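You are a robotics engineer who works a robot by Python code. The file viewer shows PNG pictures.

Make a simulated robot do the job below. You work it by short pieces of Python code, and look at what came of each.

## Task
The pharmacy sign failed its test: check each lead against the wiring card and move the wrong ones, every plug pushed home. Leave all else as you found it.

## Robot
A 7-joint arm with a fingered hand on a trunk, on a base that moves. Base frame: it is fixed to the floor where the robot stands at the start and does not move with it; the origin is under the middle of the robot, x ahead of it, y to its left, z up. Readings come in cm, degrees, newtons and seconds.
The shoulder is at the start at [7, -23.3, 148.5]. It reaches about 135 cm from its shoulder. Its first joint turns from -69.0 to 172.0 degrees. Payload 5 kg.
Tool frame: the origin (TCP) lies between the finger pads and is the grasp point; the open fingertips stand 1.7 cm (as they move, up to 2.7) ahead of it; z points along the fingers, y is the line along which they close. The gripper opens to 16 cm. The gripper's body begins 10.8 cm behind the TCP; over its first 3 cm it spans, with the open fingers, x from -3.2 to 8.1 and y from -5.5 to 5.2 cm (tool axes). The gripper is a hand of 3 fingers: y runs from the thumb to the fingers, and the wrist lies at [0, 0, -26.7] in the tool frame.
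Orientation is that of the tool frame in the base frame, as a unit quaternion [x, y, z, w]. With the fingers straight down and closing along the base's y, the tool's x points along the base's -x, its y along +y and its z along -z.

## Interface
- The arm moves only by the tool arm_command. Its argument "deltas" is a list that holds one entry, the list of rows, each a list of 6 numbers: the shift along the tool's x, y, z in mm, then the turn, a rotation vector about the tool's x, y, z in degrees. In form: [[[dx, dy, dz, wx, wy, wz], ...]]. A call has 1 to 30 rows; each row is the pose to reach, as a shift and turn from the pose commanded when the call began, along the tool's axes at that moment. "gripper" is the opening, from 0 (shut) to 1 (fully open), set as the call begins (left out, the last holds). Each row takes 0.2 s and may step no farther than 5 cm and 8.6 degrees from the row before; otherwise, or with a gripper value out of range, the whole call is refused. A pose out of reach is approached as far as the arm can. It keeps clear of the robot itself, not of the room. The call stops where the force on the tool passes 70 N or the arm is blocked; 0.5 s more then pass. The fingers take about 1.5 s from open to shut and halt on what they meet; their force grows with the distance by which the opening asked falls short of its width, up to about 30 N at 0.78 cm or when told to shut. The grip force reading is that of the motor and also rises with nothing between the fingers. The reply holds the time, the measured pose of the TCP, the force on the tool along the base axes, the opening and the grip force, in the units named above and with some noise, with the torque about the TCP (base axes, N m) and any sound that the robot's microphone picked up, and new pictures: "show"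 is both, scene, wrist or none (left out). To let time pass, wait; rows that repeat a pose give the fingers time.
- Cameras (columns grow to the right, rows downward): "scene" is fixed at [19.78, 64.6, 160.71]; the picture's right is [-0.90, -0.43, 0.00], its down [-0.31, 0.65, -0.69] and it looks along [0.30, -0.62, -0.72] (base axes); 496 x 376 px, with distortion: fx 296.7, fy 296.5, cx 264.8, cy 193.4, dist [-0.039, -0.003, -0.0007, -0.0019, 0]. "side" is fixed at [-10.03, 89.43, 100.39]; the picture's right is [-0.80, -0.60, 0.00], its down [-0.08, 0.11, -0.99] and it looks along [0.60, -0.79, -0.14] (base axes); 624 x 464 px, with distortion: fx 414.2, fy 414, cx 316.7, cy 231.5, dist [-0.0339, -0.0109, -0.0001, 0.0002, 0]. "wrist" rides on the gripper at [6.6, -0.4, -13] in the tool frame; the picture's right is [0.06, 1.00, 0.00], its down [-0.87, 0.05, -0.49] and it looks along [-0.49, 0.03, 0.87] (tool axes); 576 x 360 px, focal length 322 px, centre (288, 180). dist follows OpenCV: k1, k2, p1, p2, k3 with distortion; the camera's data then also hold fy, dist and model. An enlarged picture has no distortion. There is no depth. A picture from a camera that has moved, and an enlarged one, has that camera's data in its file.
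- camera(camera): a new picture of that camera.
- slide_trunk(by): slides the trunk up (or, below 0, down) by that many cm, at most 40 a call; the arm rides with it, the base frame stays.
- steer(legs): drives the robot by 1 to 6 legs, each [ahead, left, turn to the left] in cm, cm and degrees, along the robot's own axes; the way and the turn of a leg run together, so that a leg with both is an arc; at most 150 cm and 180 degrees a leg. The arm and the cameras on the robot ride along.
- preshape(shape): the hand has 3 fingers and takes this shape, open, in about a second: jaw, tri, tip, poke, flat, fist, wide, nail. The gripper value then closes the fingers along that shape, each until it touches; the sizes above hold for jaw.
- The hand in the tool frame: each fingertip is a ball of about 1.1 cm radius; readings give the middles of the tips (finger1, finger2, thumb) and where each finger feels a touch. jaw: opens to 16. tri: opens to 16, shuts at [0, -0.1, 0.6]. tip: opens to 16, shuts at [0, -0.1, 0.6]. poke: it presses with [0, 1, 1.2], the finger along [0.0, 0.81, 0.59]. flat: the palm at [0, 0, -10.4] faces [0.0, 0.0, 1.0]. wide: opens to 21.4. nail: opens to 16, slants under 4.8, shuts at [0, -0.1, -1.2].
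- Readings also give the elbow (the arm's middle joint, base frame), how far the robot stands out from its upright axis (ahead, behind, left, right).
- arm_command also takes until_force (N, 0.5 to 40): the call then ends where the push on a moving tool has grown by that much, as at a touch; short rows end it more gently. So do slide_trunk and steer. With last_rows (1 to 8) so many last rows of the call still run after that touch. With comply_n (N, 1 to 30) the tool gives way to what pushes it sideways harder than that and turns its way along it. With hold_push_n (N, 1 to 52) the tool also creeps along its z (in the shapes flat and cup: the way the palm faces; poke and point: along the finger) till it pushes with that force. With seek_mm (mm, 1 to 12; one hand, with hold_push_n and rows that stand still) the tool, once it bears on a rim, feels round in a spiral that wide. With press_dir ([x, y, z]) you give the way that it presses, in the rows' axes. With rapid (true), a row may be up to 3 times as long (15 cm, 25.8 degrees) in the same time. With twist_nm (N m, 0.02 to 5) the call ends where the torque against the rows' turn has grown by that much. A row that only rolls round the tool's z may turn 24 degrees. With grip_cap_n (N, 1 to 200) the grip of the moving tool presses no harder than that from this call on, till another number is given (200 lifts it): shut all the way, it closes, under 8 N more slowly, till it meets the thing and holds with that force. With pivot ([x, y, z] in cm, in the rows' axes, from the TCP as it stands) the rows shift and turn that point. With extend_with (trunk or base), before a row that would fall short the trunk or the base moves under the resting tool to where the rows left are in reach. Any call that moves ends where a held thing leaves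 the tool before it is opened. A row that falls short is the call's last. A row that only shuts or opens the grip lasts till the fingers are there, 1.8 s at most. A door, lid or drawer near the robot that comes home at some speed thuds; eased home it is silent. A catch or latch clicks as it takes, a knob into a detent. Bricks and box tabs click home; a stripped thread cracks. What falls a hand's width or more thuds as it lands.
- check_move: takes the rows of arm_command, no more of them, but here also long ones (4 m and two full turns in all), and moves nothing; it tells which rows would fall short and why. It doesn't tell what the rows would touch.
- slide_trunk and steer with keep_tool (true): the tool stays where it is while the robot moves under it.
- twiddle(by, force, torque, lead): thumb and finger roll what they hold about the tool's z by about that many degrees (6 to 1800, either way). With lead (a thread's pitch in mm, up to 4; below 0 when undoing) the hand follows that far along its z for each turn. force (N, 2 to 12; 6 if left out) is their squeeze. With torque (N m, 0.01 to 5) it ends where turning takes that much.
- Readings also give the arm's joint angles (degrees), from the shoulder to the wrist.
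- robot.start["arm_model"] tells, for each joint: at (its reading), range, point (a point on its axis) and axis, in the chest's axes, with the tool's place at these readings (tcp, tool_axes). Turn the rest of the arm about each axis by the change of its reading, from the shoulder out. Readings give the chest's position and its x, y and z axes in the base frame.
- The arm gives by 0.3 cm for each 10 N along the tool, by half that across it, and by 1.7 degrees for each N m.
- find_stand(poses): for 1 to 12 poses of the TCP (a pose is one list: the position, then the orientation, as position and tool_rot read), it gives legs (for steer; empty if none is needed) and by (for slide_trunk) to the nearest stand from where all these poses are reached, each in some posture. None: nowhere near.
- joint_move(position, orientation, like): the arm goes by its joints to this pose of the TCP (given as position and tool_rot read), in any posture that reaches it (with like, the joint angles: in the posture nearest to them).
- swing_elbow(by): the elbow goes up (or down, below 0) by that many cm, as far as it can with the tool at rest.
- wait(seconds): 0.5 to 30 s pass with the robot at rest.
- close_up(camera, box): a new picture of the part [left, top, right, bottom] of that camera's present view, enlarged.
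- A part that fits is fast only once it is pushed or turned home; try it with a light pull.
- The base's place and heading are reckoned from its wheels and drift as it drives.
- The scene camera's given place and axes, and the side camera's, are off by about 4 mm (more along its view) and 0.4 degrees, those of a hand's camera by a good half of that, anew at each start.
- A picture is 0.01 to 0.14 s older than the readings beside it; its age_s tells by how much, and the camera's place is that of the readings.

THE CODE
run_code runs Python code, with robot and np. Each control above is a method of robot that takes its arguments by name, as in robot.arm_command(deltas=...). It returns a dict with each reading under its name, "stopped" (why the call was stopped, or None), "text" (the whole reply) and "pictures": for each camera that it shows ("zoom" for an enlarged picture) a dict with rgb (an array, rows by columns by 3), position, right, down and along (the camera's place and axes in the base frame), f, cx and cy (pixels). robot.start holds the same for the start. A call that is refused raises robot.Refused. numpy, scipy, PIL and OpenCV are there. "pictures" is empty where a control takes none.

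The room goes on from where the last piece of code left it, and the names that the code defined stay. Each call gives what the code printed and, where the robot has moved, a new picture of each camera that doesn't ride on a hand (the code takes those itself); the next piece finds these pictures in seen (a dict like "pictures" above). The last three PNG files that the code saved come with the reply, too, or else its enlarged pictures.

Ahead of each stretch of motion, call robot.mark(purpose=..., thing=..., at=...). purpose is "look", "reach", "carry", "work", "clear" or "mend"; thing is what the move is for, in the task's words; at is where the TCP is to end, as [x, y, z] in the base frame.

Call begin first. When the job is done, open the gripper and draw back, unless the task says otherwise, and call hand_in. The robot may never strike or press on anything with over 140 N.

Request:
begin()

```text
The code runs in /workdir/runs/start0.
time: 0.0
position: [29.61, -15.7, 32.71]
tool_rot: [0.631, 0.775, 0.036, 0.007]
contact_force: [-0.2, 0.2, -0.1]
moment: [-0.01, 0.02, -0.02]
opening: 15.99
grip_force: 0.0
shape: jaw
fingertips: [[1.54, 8.99, 0.68], [-1.47, 8.99, 0.78], [-0.01, -9.22, 0.52]]
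joint angles: [-20.3, 3.7, -12.4, 72.2, -1.2, -47.8, 2.0]
elbow: [-9.15, -26.31, 94.39]
trunk travel left (down, up): [-87.5, 6.5]
robot x, y, heading: [-0.17, -0.1, 0.1]
stands out: [40.2, 28.0, 28.0, 33.7]
chest position: [0.01, -0.44, 148.36]
chest axes: [[1.0, 0.0, -0.0005], [0.0, 1.0, 0.0025], [0.0005, -0.0025, 1.0]]
at 0 s; pictures: scene, side
```

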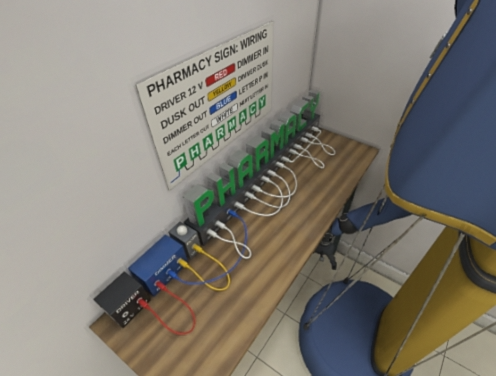

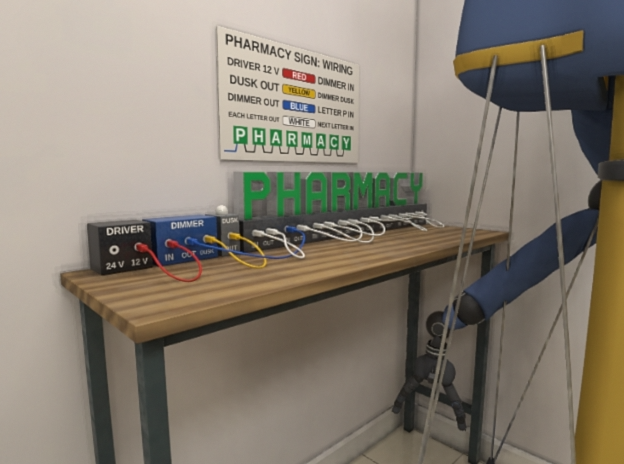

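```python
from PIL import Image
import json
print(robot.start.keys())
print(robot.start['arm_model'])
for k,v in robot.start['pictures'].items():
    print(k,{a:b for a,b in v.items() if a!='rgb'})
def save(p,name):
    Image.fromarray(p['rgb']).save(name)
r=robot.close_up(camera='side',box=[205,15,375,175]); save(r['pictures']['zoom'],'a.png'); print(r['text'])
r=robot.close_up(camera='side',box=[80,190,280,310]); save(r['pictures']['zoom'],'b.png')
r=robot.close_up(camera='side',box=[235,165,455,275]); save(r['pictures']['zoom'],'c.png')
print({a:b for a,b in r['pictures']['zoom'].items() if a!='rgb'}, r['pictures']['zoom']['rgb'].shape)
```

```text
dict_keys(['stopped', 'text', 'time', 'position', 'tool_rot', 'contact_force', 'moment', 'opening', 'grip_force', 'shape', 'fingertips', 'joint angles', 'elbow', 'trunk travel left (down, up)', 'robot x, y, heading', 'stands out', 'chest position', 'chest axes', 'pictures', 'arm_model'])
{'at': [-20.34, 3.67, -12.44, 72.21, -1.2, -47.82, 2.0], 'range': [[-66.0, 170.0], [-23.0, 147.0], [-147.0, 147.0], [2.0, 144.0], [-84.0, 84.0], [-115.0, 115.0], [-172.0, 172.0]], 'point': [[6.93, -14.16, 0.09], [6.93, -22.95, 0.11], [1.09, -24.07, -15.65], [-9.1, -25.87, -53.77], [20.92, -18.57, -83.08], [28.05, -16.65, -88.93], [28.36, -16.42, -94.42]], 'axis': [[0.0, -1.0, 0.0025], [-0.9378, 0.0009, 0.3472], [-0.3465, -0.0663, -0.9357], [0.2236, -0.9746, -0.0138], [-0.6083, -0.1285, -0.7833], [0.2396, -0.9705, -0.0268], [0.0574, 0.0417, -0.9975]], 'slides': [False, False, False, False, False, False, False], 'tcp': [29.58, -15.53, -115.54], 'tool_axes': [[-0.2056, 0.9782, 0.0291], [0.977, 0.2034, 0.0648], [0.0574, 0.0417, -0.9975]]}
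scene {'position': array([ 19.78,  64.6 , 160.71]), 'right': array([-0.9014, -0.433 ,  0.    ]), 'down': array([-0.3136,  0.6528, -0.6896]), 'along': array([ 0.2986, -0.6216, -0.7242]), 'f': 296.7, 'cx': 264.8, 'cy': 193.4, 'fy': 296.5, 'dist': array([-0.039 , -0.003 , -0.0007, -0.0019,  0.    ]), 'model': 'radial', 'age_s': 0.078}
wrist {'position': array([27.16, -9.81, 45.94]), 'right': array([0.9626, 0.2625, 0.0674]), 'down': array([ 0.2027, -0.8623,  0.4641]), 'along': array([ 0.18  , -0.433 , -0.8832]), 'f': 322.1, 'cx': 288.0, 'cy': 180.0, 'age_s': 0.032}
side {'position': array([-10.03,  89.43, 100.39]), 'right': array([-0.7976, -0.6032,  0.    ]), 'down': array([-0.0835,  0.1104, -0.9904]), 'along': array([ 0.5974, -0.7899, -0.1385]), 'f': 414.2, 'cx': 316.7, 'cy': 231.5, 'fy': 414.0, 'dist': array([-0.0339, -0.0109, -0.0001,  0.0002,  0.    ]), 'model': 'radial', 'age_s': 0.091}
2.81 times; it has an f, cx and cy of its own
{'position': array([-10.03,  89.43, 100.39]), 'right': array([-0.7976, -0.6032,  0.    ]), 'down': array([-0.0835,  0.1104, -0.9904]), 'along': array([ 0.5974, -0.7899, -0.1385]), 'f': 1170.4, 'cx': 231.3, 'cy': 261.8, 'age_s': 0.091} (458, 624, 3)
at 0 s; pictures: a.png, b.png, c.png
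```

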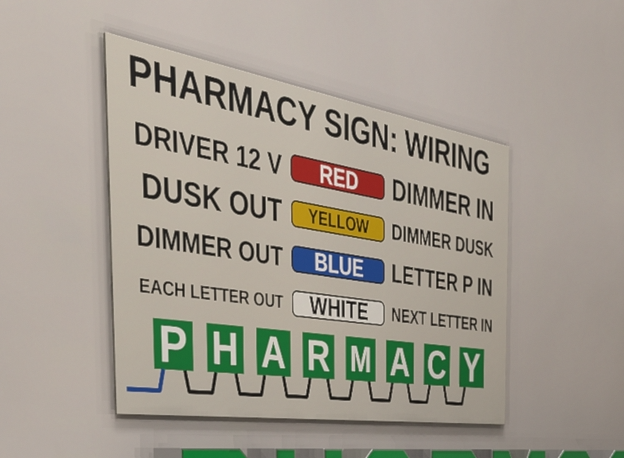

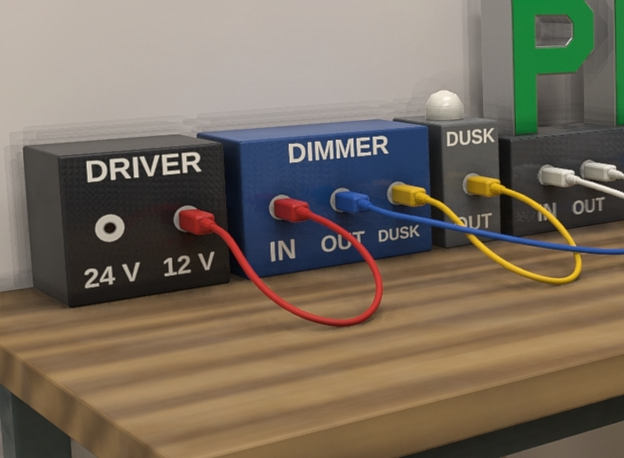

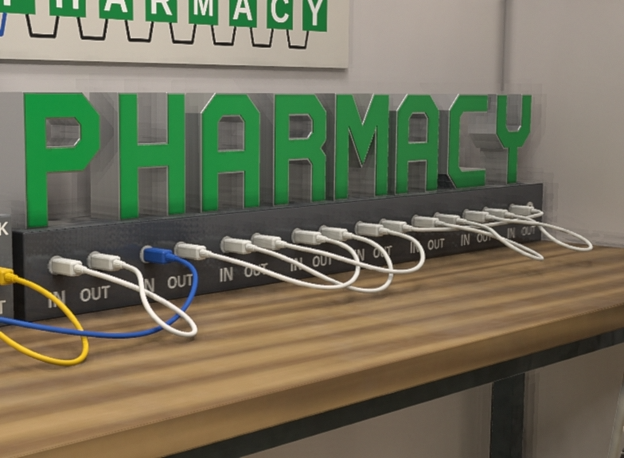

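```python
Z={}
def zoom(cam,box,name):
    r=robot.close_up(camera=cam,box=box); p=r['pictures']['zoom']; save(p,name); Z[name]=p; print(name,r['text'],p['rgb'].shape); return p
zoom('scene',[185,185,285,270],'s1.png')
zoom('scene',[225,148,310,222],'s2.png')
zoom('scene',[265,112,348,185],'s3.png')
```

```text
s1.png 4.39 times; it has an f, cx and cy of its own (375, 496, 3)
s2.png 5.05 times; it has an f, cx and cy of its own (375, 496, 3)
s3.png 5.10 times; it has an f, cx and cy of its own (375, 496, 3)
at 0 s; pictures: s1.png, s2.png, s3.png
```

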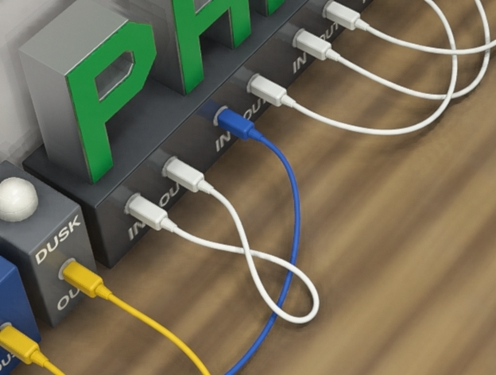

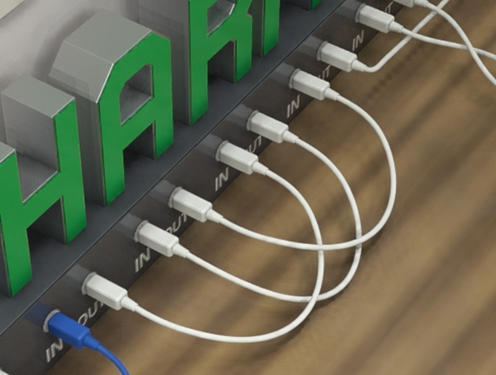

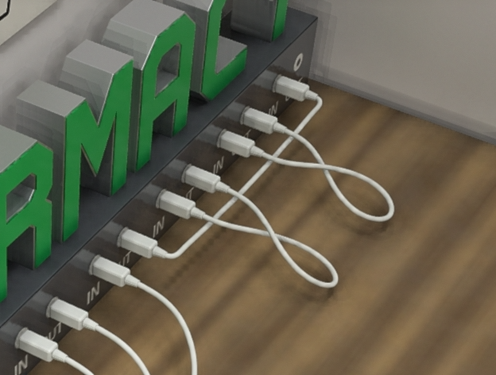

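```python
def zoom2(cam,box,name,k=2):
    r=robot.close_up(camera=cam,box=box); p=r['pictures']['zoom']; Z[name]=p
    im=Image.fromarray(p['rgb']); im=im.resize((im.width*k,im.height*k),Image.LANCZOS); im.save(name); print(name,r['text'],p['rgb'].shape,p['f'],p['cx'],p['cy']); return p
zoom2('side',[240,205,344,283],'d1.png')
zoom2('side',[305,190,409,268],'d2.png')
zoom2('side',[355,180,459,258],'d3.png')
```

```text
d1.png 5.86 times; it has an f, cx and cy of its own (458, 624, 3) 2428.3 456.9 155.7
d2.png 5.86 times; it has an f, cx and cy of its own (458, 624, 3) 2428.3 75.2 243.9
d3.png 5.84 times; it has an f, cx and cy of its own (458, 624, 3) 2420.3 -217.5 302.5
at 0 s; pictures: d1.png, d2.png, d3.png
```

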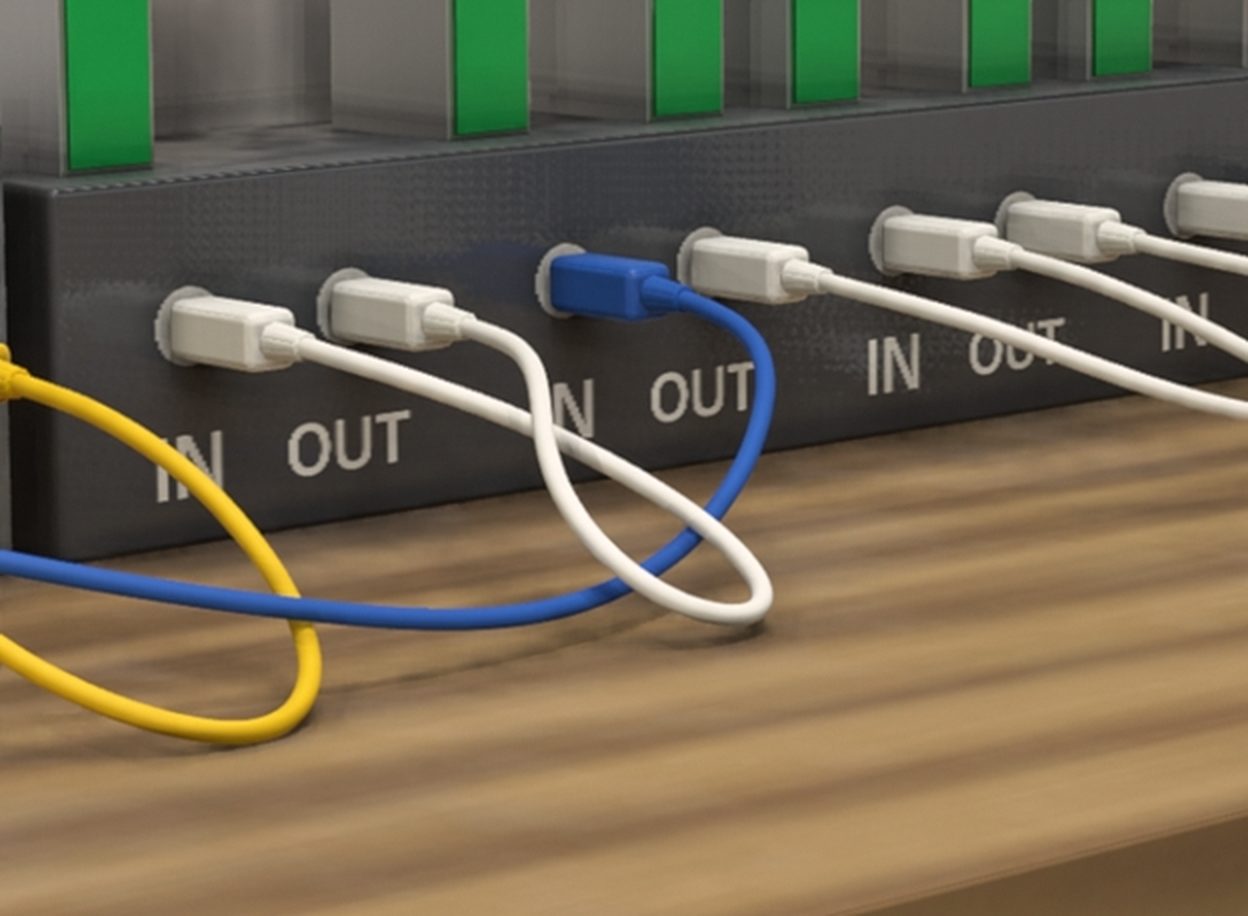

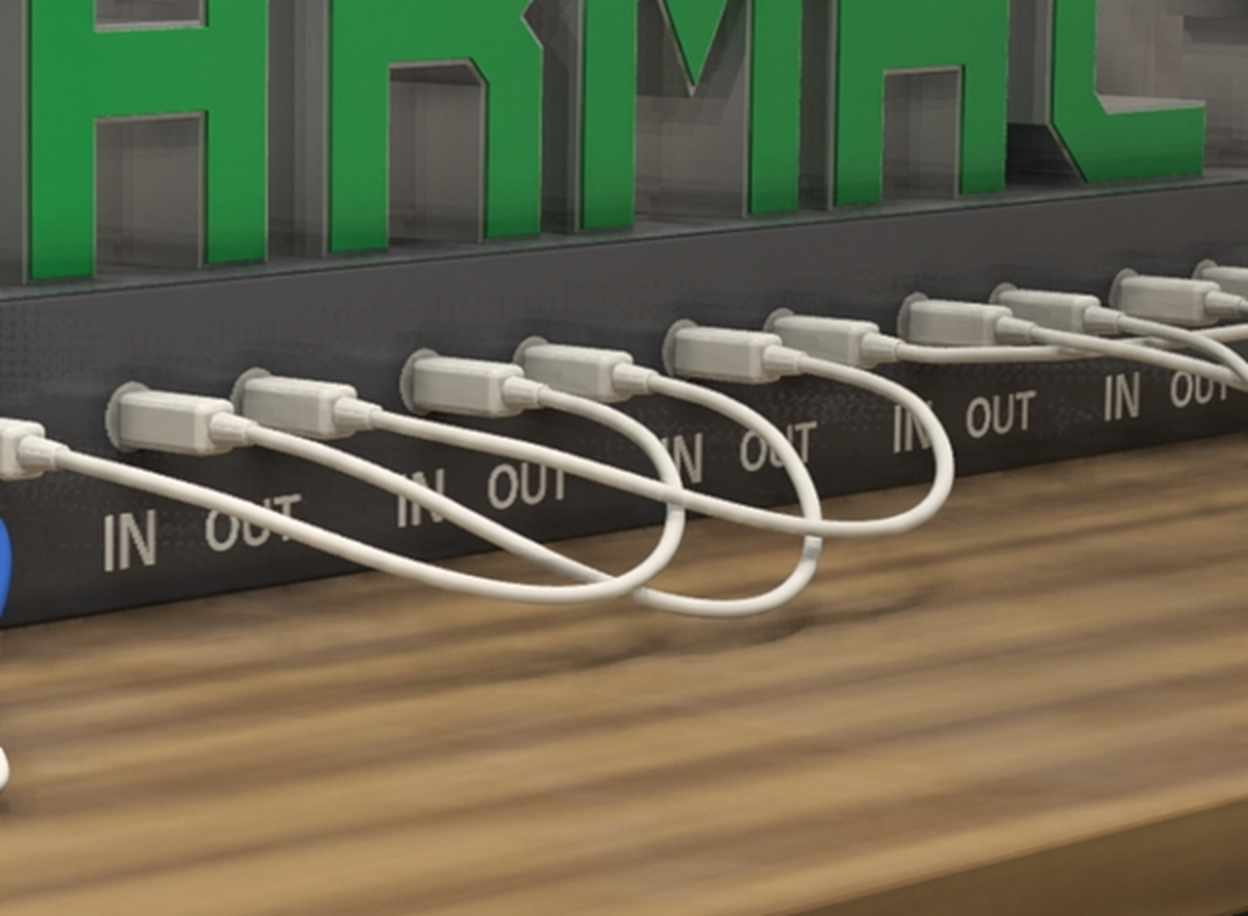

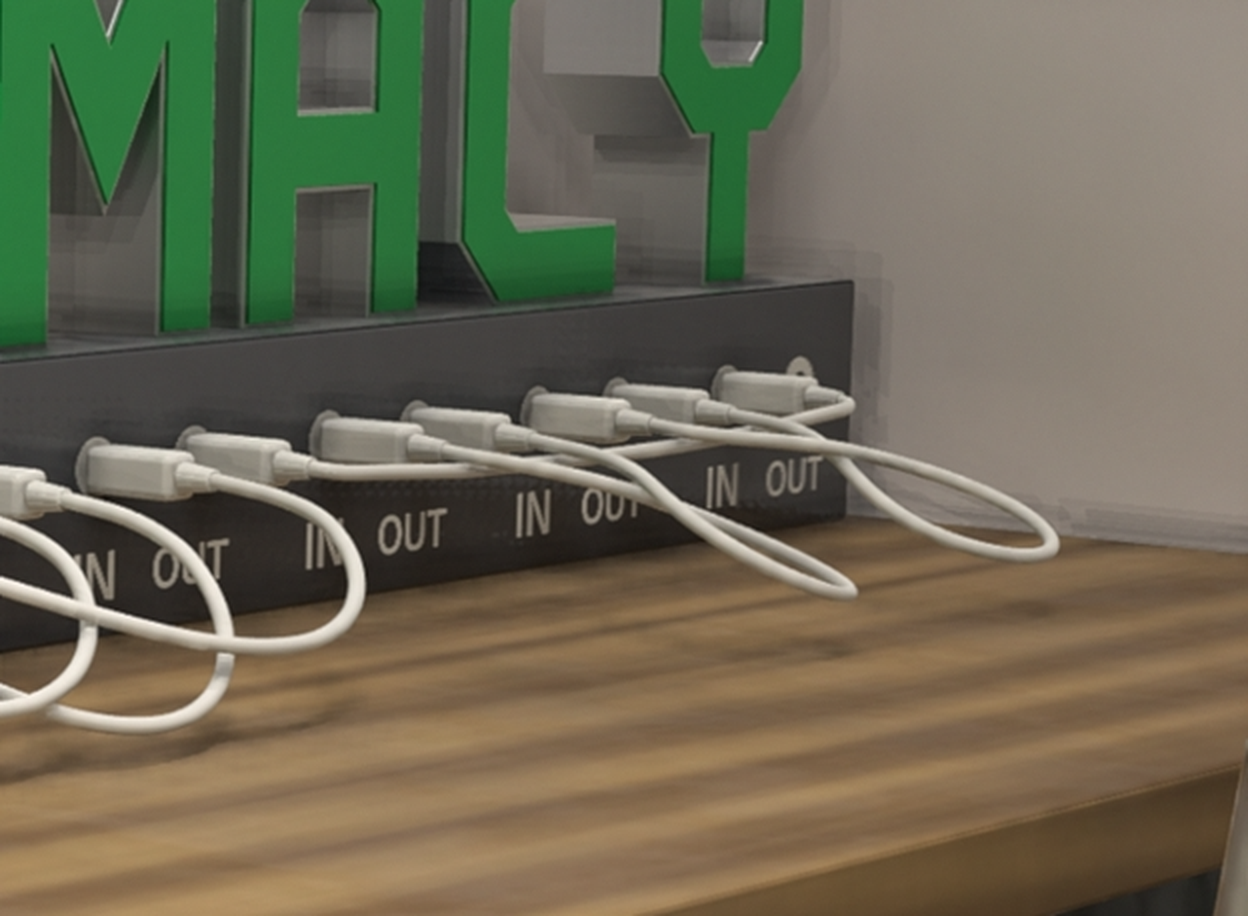

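```python
zoom2('scene',[190,190,273,253],'e1.png')
zoom2('scene',[230,150,313,213],'e2.png')
zoom2('scene',[262,112,345,175],'e3.png')
```

```text
e1.png 5.93 times; it has an f, cx and cy of its own (375, 496, 3) 1760.2 445.9 20.1
e2.png 5.94 times; it has an f, cx and cy of its own (375, 496, 3) 1762.7 207.7 258.4
e3.png 5.90 times; it has an f, cx and cy of its own (375, 496, 3) 1750.3 17.7 483.6
at 0 s; pictures: e1.png, e2.png, e3.png
```

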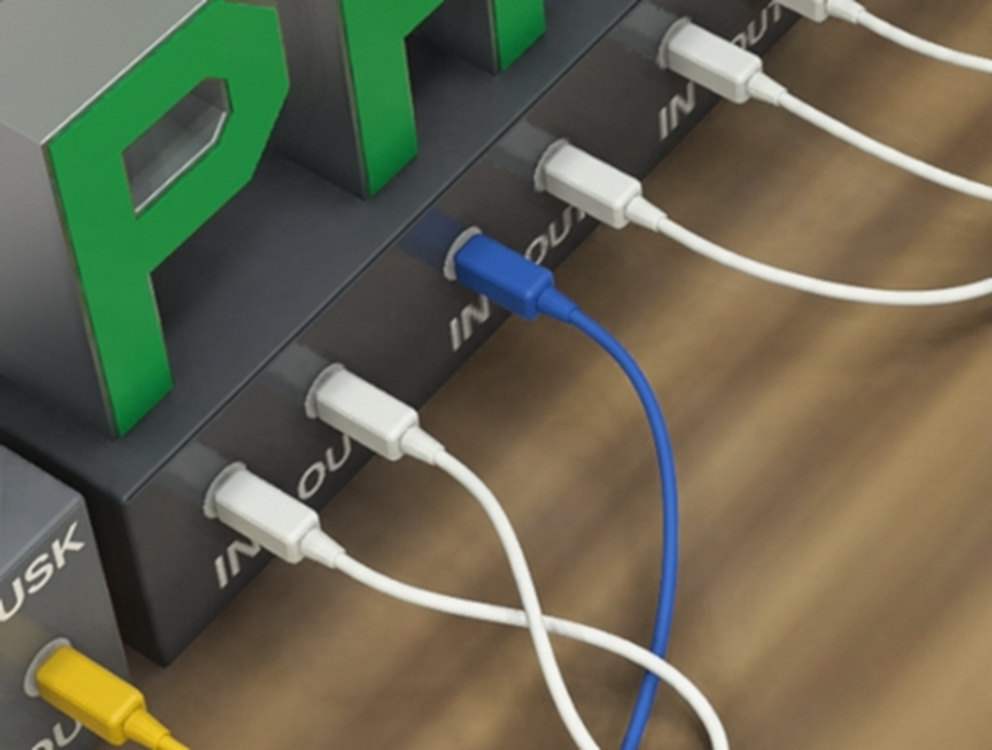

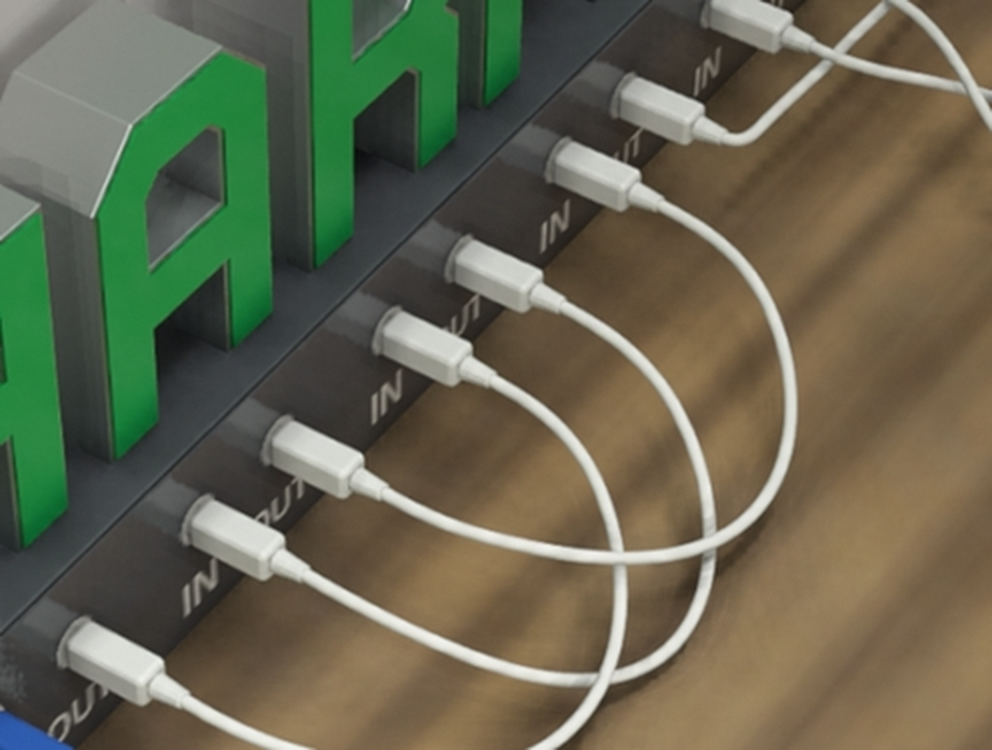

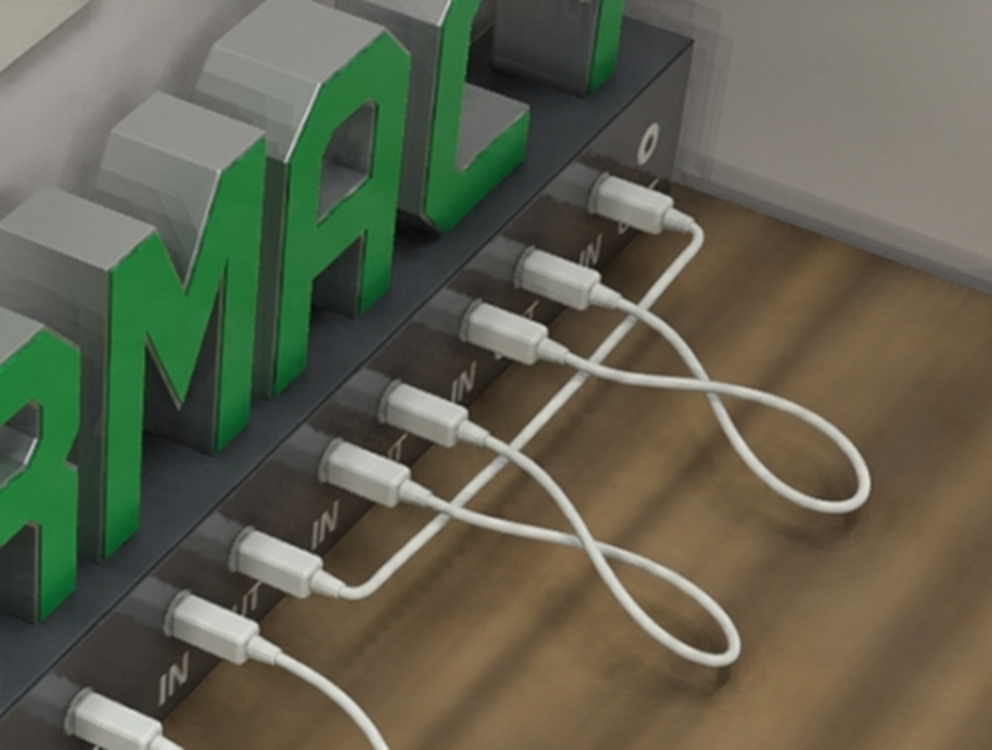

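```python
np.set_printoptions(precision=2,suppress=True,linewidth=160)
def ray(p,u,v,k=2):
    u=(u+0.5)/k-0.5; v=(v+0.5)/k-0.5
    d=np.array(p['along'])+np.array(p['right'])*(u-p['cx'])/p['f']+np.array(p['down'])*(v-p['cy'])/p['f']
    return np.array(p['position'],float),d/np.linalg.norm(d)
def tri(*rays):
    A=np.zeros((3,3));b=np.zeros(3)
    for o,d in rays:
        M=np.eye(3)-np.outer(d,d);A+=M;b+=M@o
    x=np.linalg.solve(A,b)
    return x,[round(float(np.linalg.norm(np.cross(x-o,d))),2) for o,d in rays]
def proj(p,X,k=2):
    d=np.array(X)-p['position']; z=d@p['along']
    return np.array([(p['cx']+p['f']*(d@p['right'])/z+0.5)*k-0.5,(p['cy']+p['f']*(d@p['down'])/z+0.5)*k-0.5])
pts={
'Pin_tail':(('d1.png',304,346),('e1.png',338,557)),
'Pout_tail':(('d1.png',466,324),('e1.png',438,455)),
'Hin_tail':(('d1.png',682,296),('e1.png',573,314)),
'Hout_tail':(('d1.png',824,280),('e1.png',661,221)),
'Ain_tail':(('d2.png',248,432),('e2.png',303,574)),
'Aout_tail':(('d2.png',374,417),('e2.png',383,492)),
'Rin_tail':(('d2.png',540,395),('e2.png',491,379)),
'Rout_tail':(('d2.png',650,381),('e2.png',561,304)),
'Min_tail':(('d2.png',800,362),('e2.png',659,204)),
'Mout_tail':(('d2.png',899,350),('e2.png',724,136)),
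'A2in_tail':(('d3.png',442,449),('e3.png',428,498)),
'A2out_tail':(('d3.png',529,437),('e3.png',485,438)),
'Cin_tail':(('d3.png',651,423),('e3.png',564,355)),
'Cout_tail':(('d3.png',729,413),('e3.png',618,301)),
'Yout':(('d3.png',800,372),('e3.png',648,143)),
'Pin_sock':(('d1.png',186,326),('e1.png',228,492)),
'Hin_sock':(('d1.png',564,281),('e1.png',465,254)),
'cornerTL':(('d1.png',52,190),('e1.png',126,500)),
'cornerBL':(('d1.png',60,562),('e1.png',166,665)),
'cornerTR':(('d3.png',853,281),('e3.png',692,41)),
'cornerBR':(('d3.png',846,518),('e3.png',672,184)),
'Pfoot':(('d1.png',68,171),('e1.png',119,436)),
}
P3={}
for k,(a,b) in pts.items():
    x,e=tri(ray(Z[a[0]],*a[1:]),ray(Z[b[0]],*b[1:])); P3[k]=x; print(k,x,e)
```

```text
Pin_tail [54.87 23.44 86.88] [0.3, 0.3]
Pout_tail [54.21 19.59 86.92] [0.3, 0.3]
Hin_tail [53.36 13.96 86.92] [0.28, 0.28]
Hout_tail [52.8   9.98 86.87] [0.29, 0.29]
Ain_tail [51.95  4.44 86.88] [0.28, 0.28]
Aout_tail [51.32  0.51 86.87] [0.29, 0.29]
Rin_tail [50.47 -5.1  86.88] [0.26, 0.26]
Rout_tail [49.91 -9.05 86.88] [0.28, 0.28]
Min_tail [ 49.   -14.61  86.89] [0.28, 0.28]
Mout_tail [ 48.41 -18.58  86.87] [0.27, 0.27]
A2in_tail [ 47.57 -24.1   86.92] [0.27, 0.27]
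A2out_tail [ 46.98 -27.94  86.95] [0.28, 0.28]
Cin_tail [ 46.13 -33.61  86.9 ] [0.31, 0.31]
Cout_tail [ 45.5  -37.42  86.92] [0.28, 0.28]
Yout [ 47.59 -47.02  87.23] [0.38, 0.38]
Pin_sock [58.52 22.96 86.9 ] [0.28, 0.28]
Hin_sock [57.08 13.36 86.87] [0.28, 0.28]
cornerTL [59.11 25.87 89.81] [0.3, 0.3]
cornerBL [59.16 25.9  82.56] [0.33, 0.33]
cornerTR [ 47.37 -50.36  89.76] [0.34, 0.34]
cornerBR [ 47.79 -51.86  82.42] [0.2, 0.2]
Pfoot [60.29 24.37 89.97] [0.31, 0.31]
at 0 s; pictures: none, as the robot has not moved
```

```python
zoom2('side',[380,210,600,464],'h1.png')
zoom2('scene',[270,130,440,330],'h2.png')
r=robot.camera(camera='wrist'); save(r['pictures']['wrist'],'w0.png')
```

```text
h1.png 1.74 times; it has an f, cx and cy of its own (458, 624, 3) 721.4 40.4 38.0
h2.png 1.83 times; it has an f, cx and cy of its own (375, 496, 3) 542.3 78.2 117.9
at 0 s; pictures: h1.png, h2.png, w0.png
```

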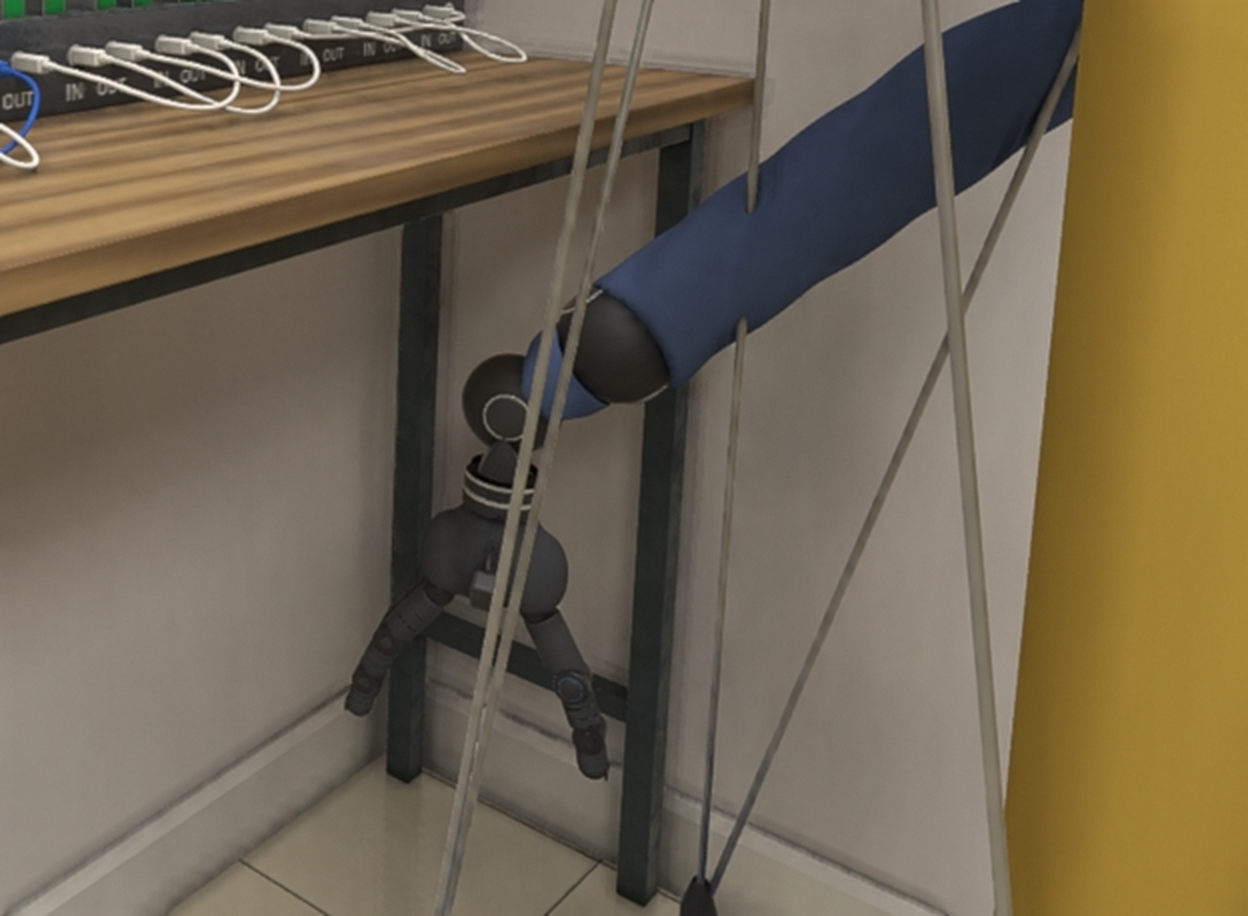

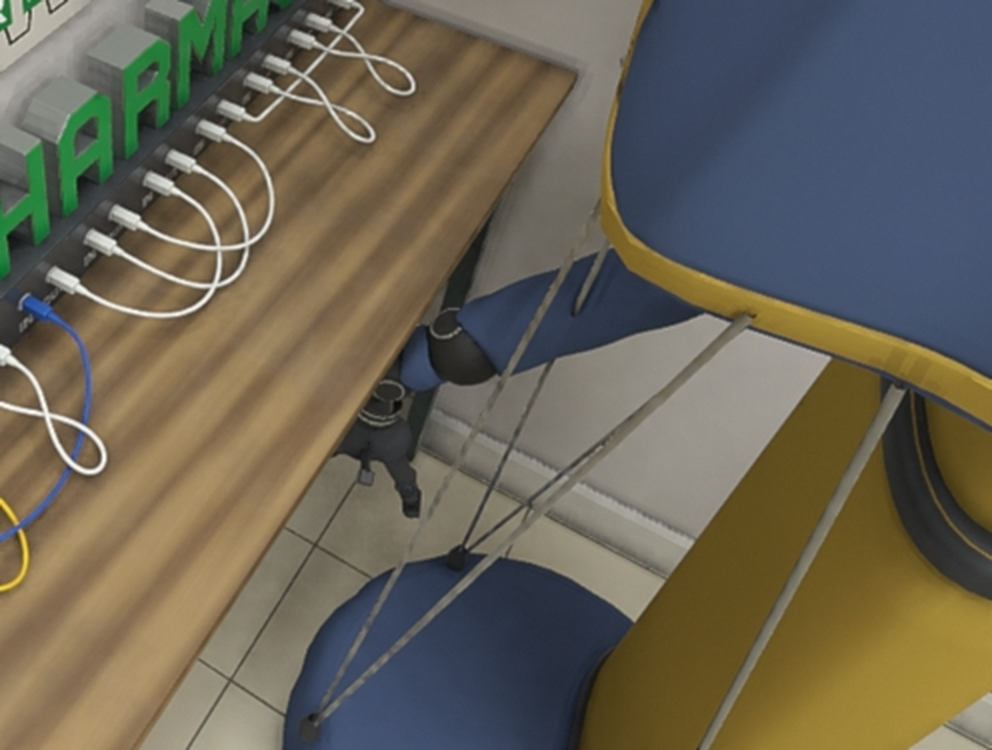

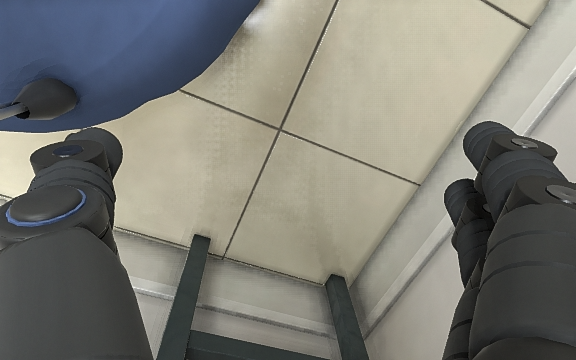

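```python
from scipy.spatial.transform import Rotation as Rot, Slerp
def onz(r,z):
    o,d=r; return o+d*(z-o[2])/d[2]
for uv in [(578,73),(340,445),(135,748),(385,5)]:
    print(uv,onz(ray(Z['h2.png'],*uv),82.5))
print(tri(ray(Z['h2.png'],578,73),ray(Z['h1.png'],756,80)))
# sign frame
names=['Pin','Pout','Hin','Hout','Ain','Aout','Rin','Rout','Min','Mout','A2in','A2out','Cin','Cout']
T=np.array([P3[n+'_tail'] for n in names])
c=T.mean(0); u=np.linalg.svd(T-c)[2][0]; u*=np.sign(-u[1]); print(u, np.degrees(np.arctan2(u[0],u[1])), (T-T[0])@u)
print(robot.start['text'])
```

```text
(578, 73) [ 19.26 -47.35  82.5 ]
(340, 445) [27.64 12.66 82.5 ]
(135, 748) [32.36 41.88 82.5 ]
(385, 5) [ 43.62 -50.84  82.5 ]
(array([ 18.99, -47.96,  82.22]), [0.29, 0.29])
[-0.15 -0.99  0.  ] -171.3066316373115 [ 0.    3.91  9.6  13.62 19.23 23.2  28.88 32.86 38.49 42.51 48.1  51.98 57.72 61.57]
time: 0.0
position: [29.61, -15.7, 32.71]
tool_rot: [0.631, 0.775, 0.036, 0.007]
contact_force: [-0.2, 0.2, -0.1]
moment: [-0.01, 0.02, -0.02]
opening: 15.99
grip_force: 0.0
shape: jaw
fingertips: [[1.54, 8.99, 0.68], [-1.47, 8.99, 0.78], [-0.01, -9.22, 0.52]]
joint angles: [-20.3, 3.7, -12.4, 72.2, -1.2, -47.8, 2.0]
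elbow: [-9.15, -26.31, 94.39]
trunk travel left (down, up): [-87.5, 6.5]
robot x, y, heading: [-0.17, -0.1, 0.1]
stands out: [40.2, 28.0, 28.0, 33.7]
chest position: [0.01, -0.44, 148.36]
chest axes: [[1.0, 0.0, -0.0005], [0.0, 1.0, 0.0025], [0.0005, -0.0025, 1.0]]
at 0 s; pictures: none, as the robot has not moved
```

```python
zoom2('side',[380,120,530,250],'k1.png')
zoom2('scene',[285,50,395,165],'k2.png')
zoom2('scene',[105,235,215,345],'k3.png')
```

```text
k1.png 3.48 times; it has an f, cx and cy of its own (458, 624, 3) 1441.8 -174.3 393.2
k2.png 3.19 times; it has an f, cx and cy of its own (375, 496, 3) 945.1 4.0 465.7
k3.png 3.30 times; it has an f, cx and cy of its own (375, 496, 3) 980.2 599.6 -137.9
at 0 s; pictures: k1.png, k2.png, k3.png
```

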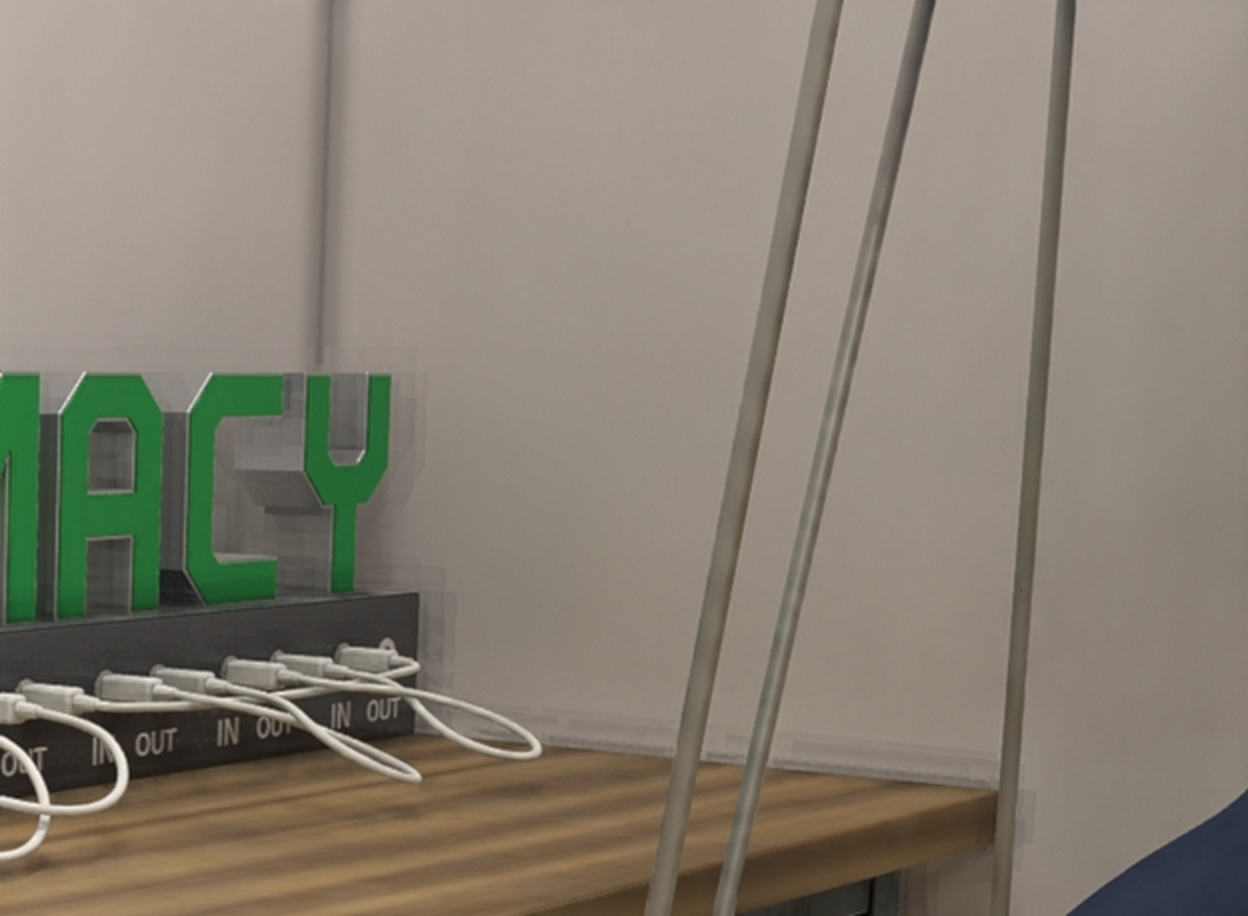

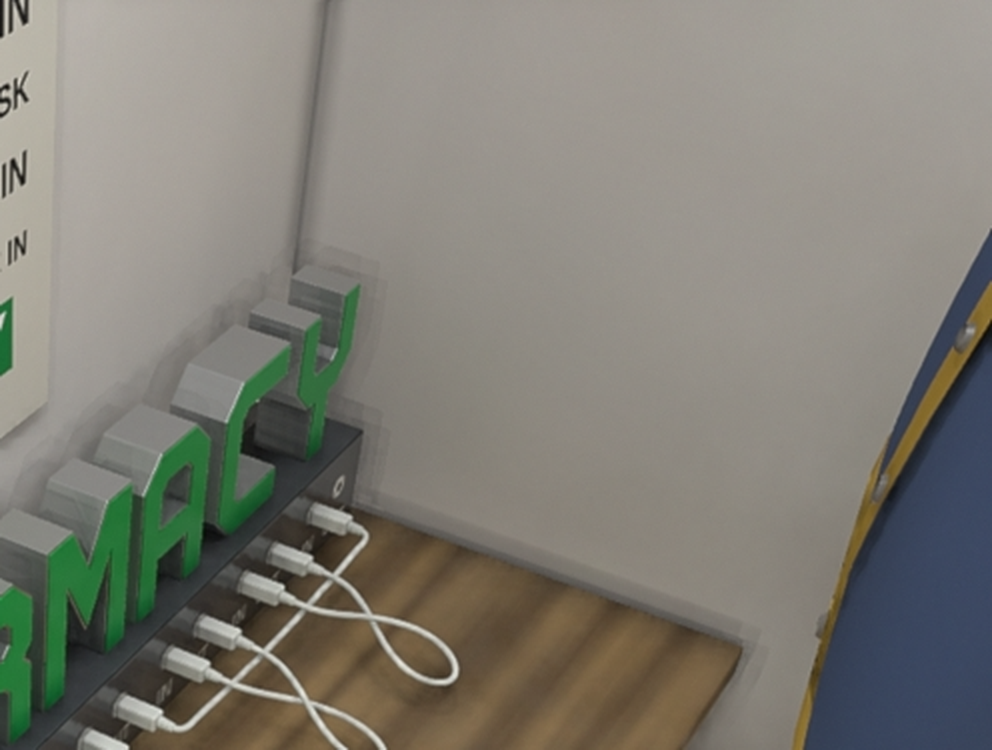

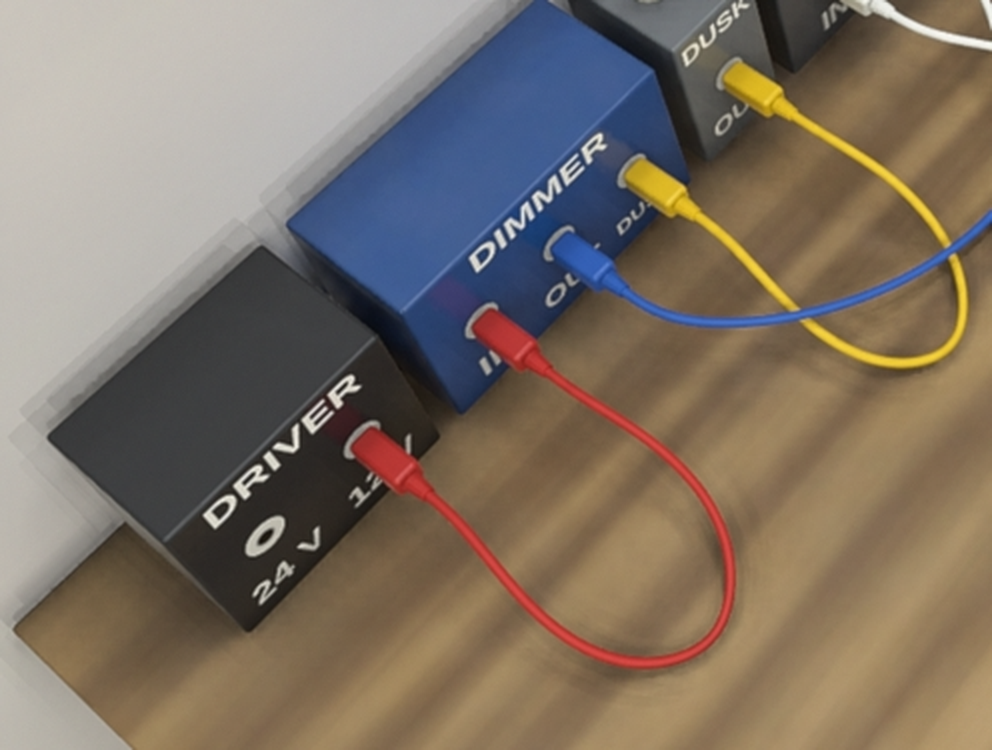

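```python
th=np.radians(-8.7)
N=np.array([np.cos(th),np.sin(th),0]); U=np.array([np.sin(th),-np.cos(th),0]); UP=np.array([0,0,1.])
O=np.array([58.52,22.96,86.9])
def sd(X):
    d=np.array(X)-O; return np.array([d@U,d@N,d[2]])
def inter2(r1,r2):
    (o1,d1),(o2,d2)=r1,r2
    t=np.linalg.solve(np.array([d1[:2],-d2[:2]]).T,(o2-o1)[:2]); return o1+t[0]*d1,o2+t[1]*d2
for a,b in [((331,50),(324,40)),((320,330),(299,250))]:
    x=inter2(ray(Z['k1.png'],*a),ray(Z['k2.png'],*b)); print(x,sd(x[0]))
for k in P3: print(k,sd(P3[k]))
print('letter top',sd(tri(ray(Z['k1.png'],390,377),ray(Z['k2.png'],359,285))[0]))
zoom2('side',[120,222,224,300],'d0.png')
zoom2('side',[165,210,269,288],'d00.png')
```

```text
(array([ 55.79, -57.23, 117.89]), array([ 55.79, -57.23, 112.21])) [79.68  9.43 30.99]
(array([ 55.64, -56.63, 103.23]), array([ 55.64, -56.63,  98.31])) [79.11  9.19 16.33]
Pin_tail [ 0.08 -3.68 -0.02]
Pout_tail [ 3.99 -3.75  0.02]
Hin_tail [ 9.68 -3.74  0.02]
Hout_tail [13.7  -3.69 -0.03]
Ain_tail [19.31 -3.7  -0.02]
Aout_tail [23.28 -3.72 -0.03]
Rin_tail [28.96 -3.71 -0.02]
Rout_tail [32.94 -3.67 -0.02]
Min_tail [38.57 -3.73 -0.01]
Mout_tail [42.59 -3.71 -0.03]
A2in_tail [48.18 -3.7   0.02]
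A2out_tail [52.06 -3.71  0.05]
Cin_tail [57.8  -3.69  0.  ]
Cout_tail [61.65 -3.74  0.02]
Yout [70.83 -0.22  0.33]
Pin_sock [ 0. -0. -0.]
Hin_sock [ 9.71  0.03 -0.03]
cornerTL [-2.97  0.14  2.91]
cornerBL [-3.01  0.19 -4.34]
cornerTR [74.16  0.07  2.86]
cornerBR [75.58  0.71 -4.48]
Pfoot [-1.67  1.54  3.07]
letter top [73.11  1.49 13.74]
d0.png 5.82 times; it has an f, cx and cy of its own (458, 624, 3) 2409.8 1159.9 55.6
d00.png 5.84 times; it has an f, cx and cy of its own (458, 624, 3) 2420.3 897.0 126.2
at 0 s; pictures: d0.png, d00.png
```

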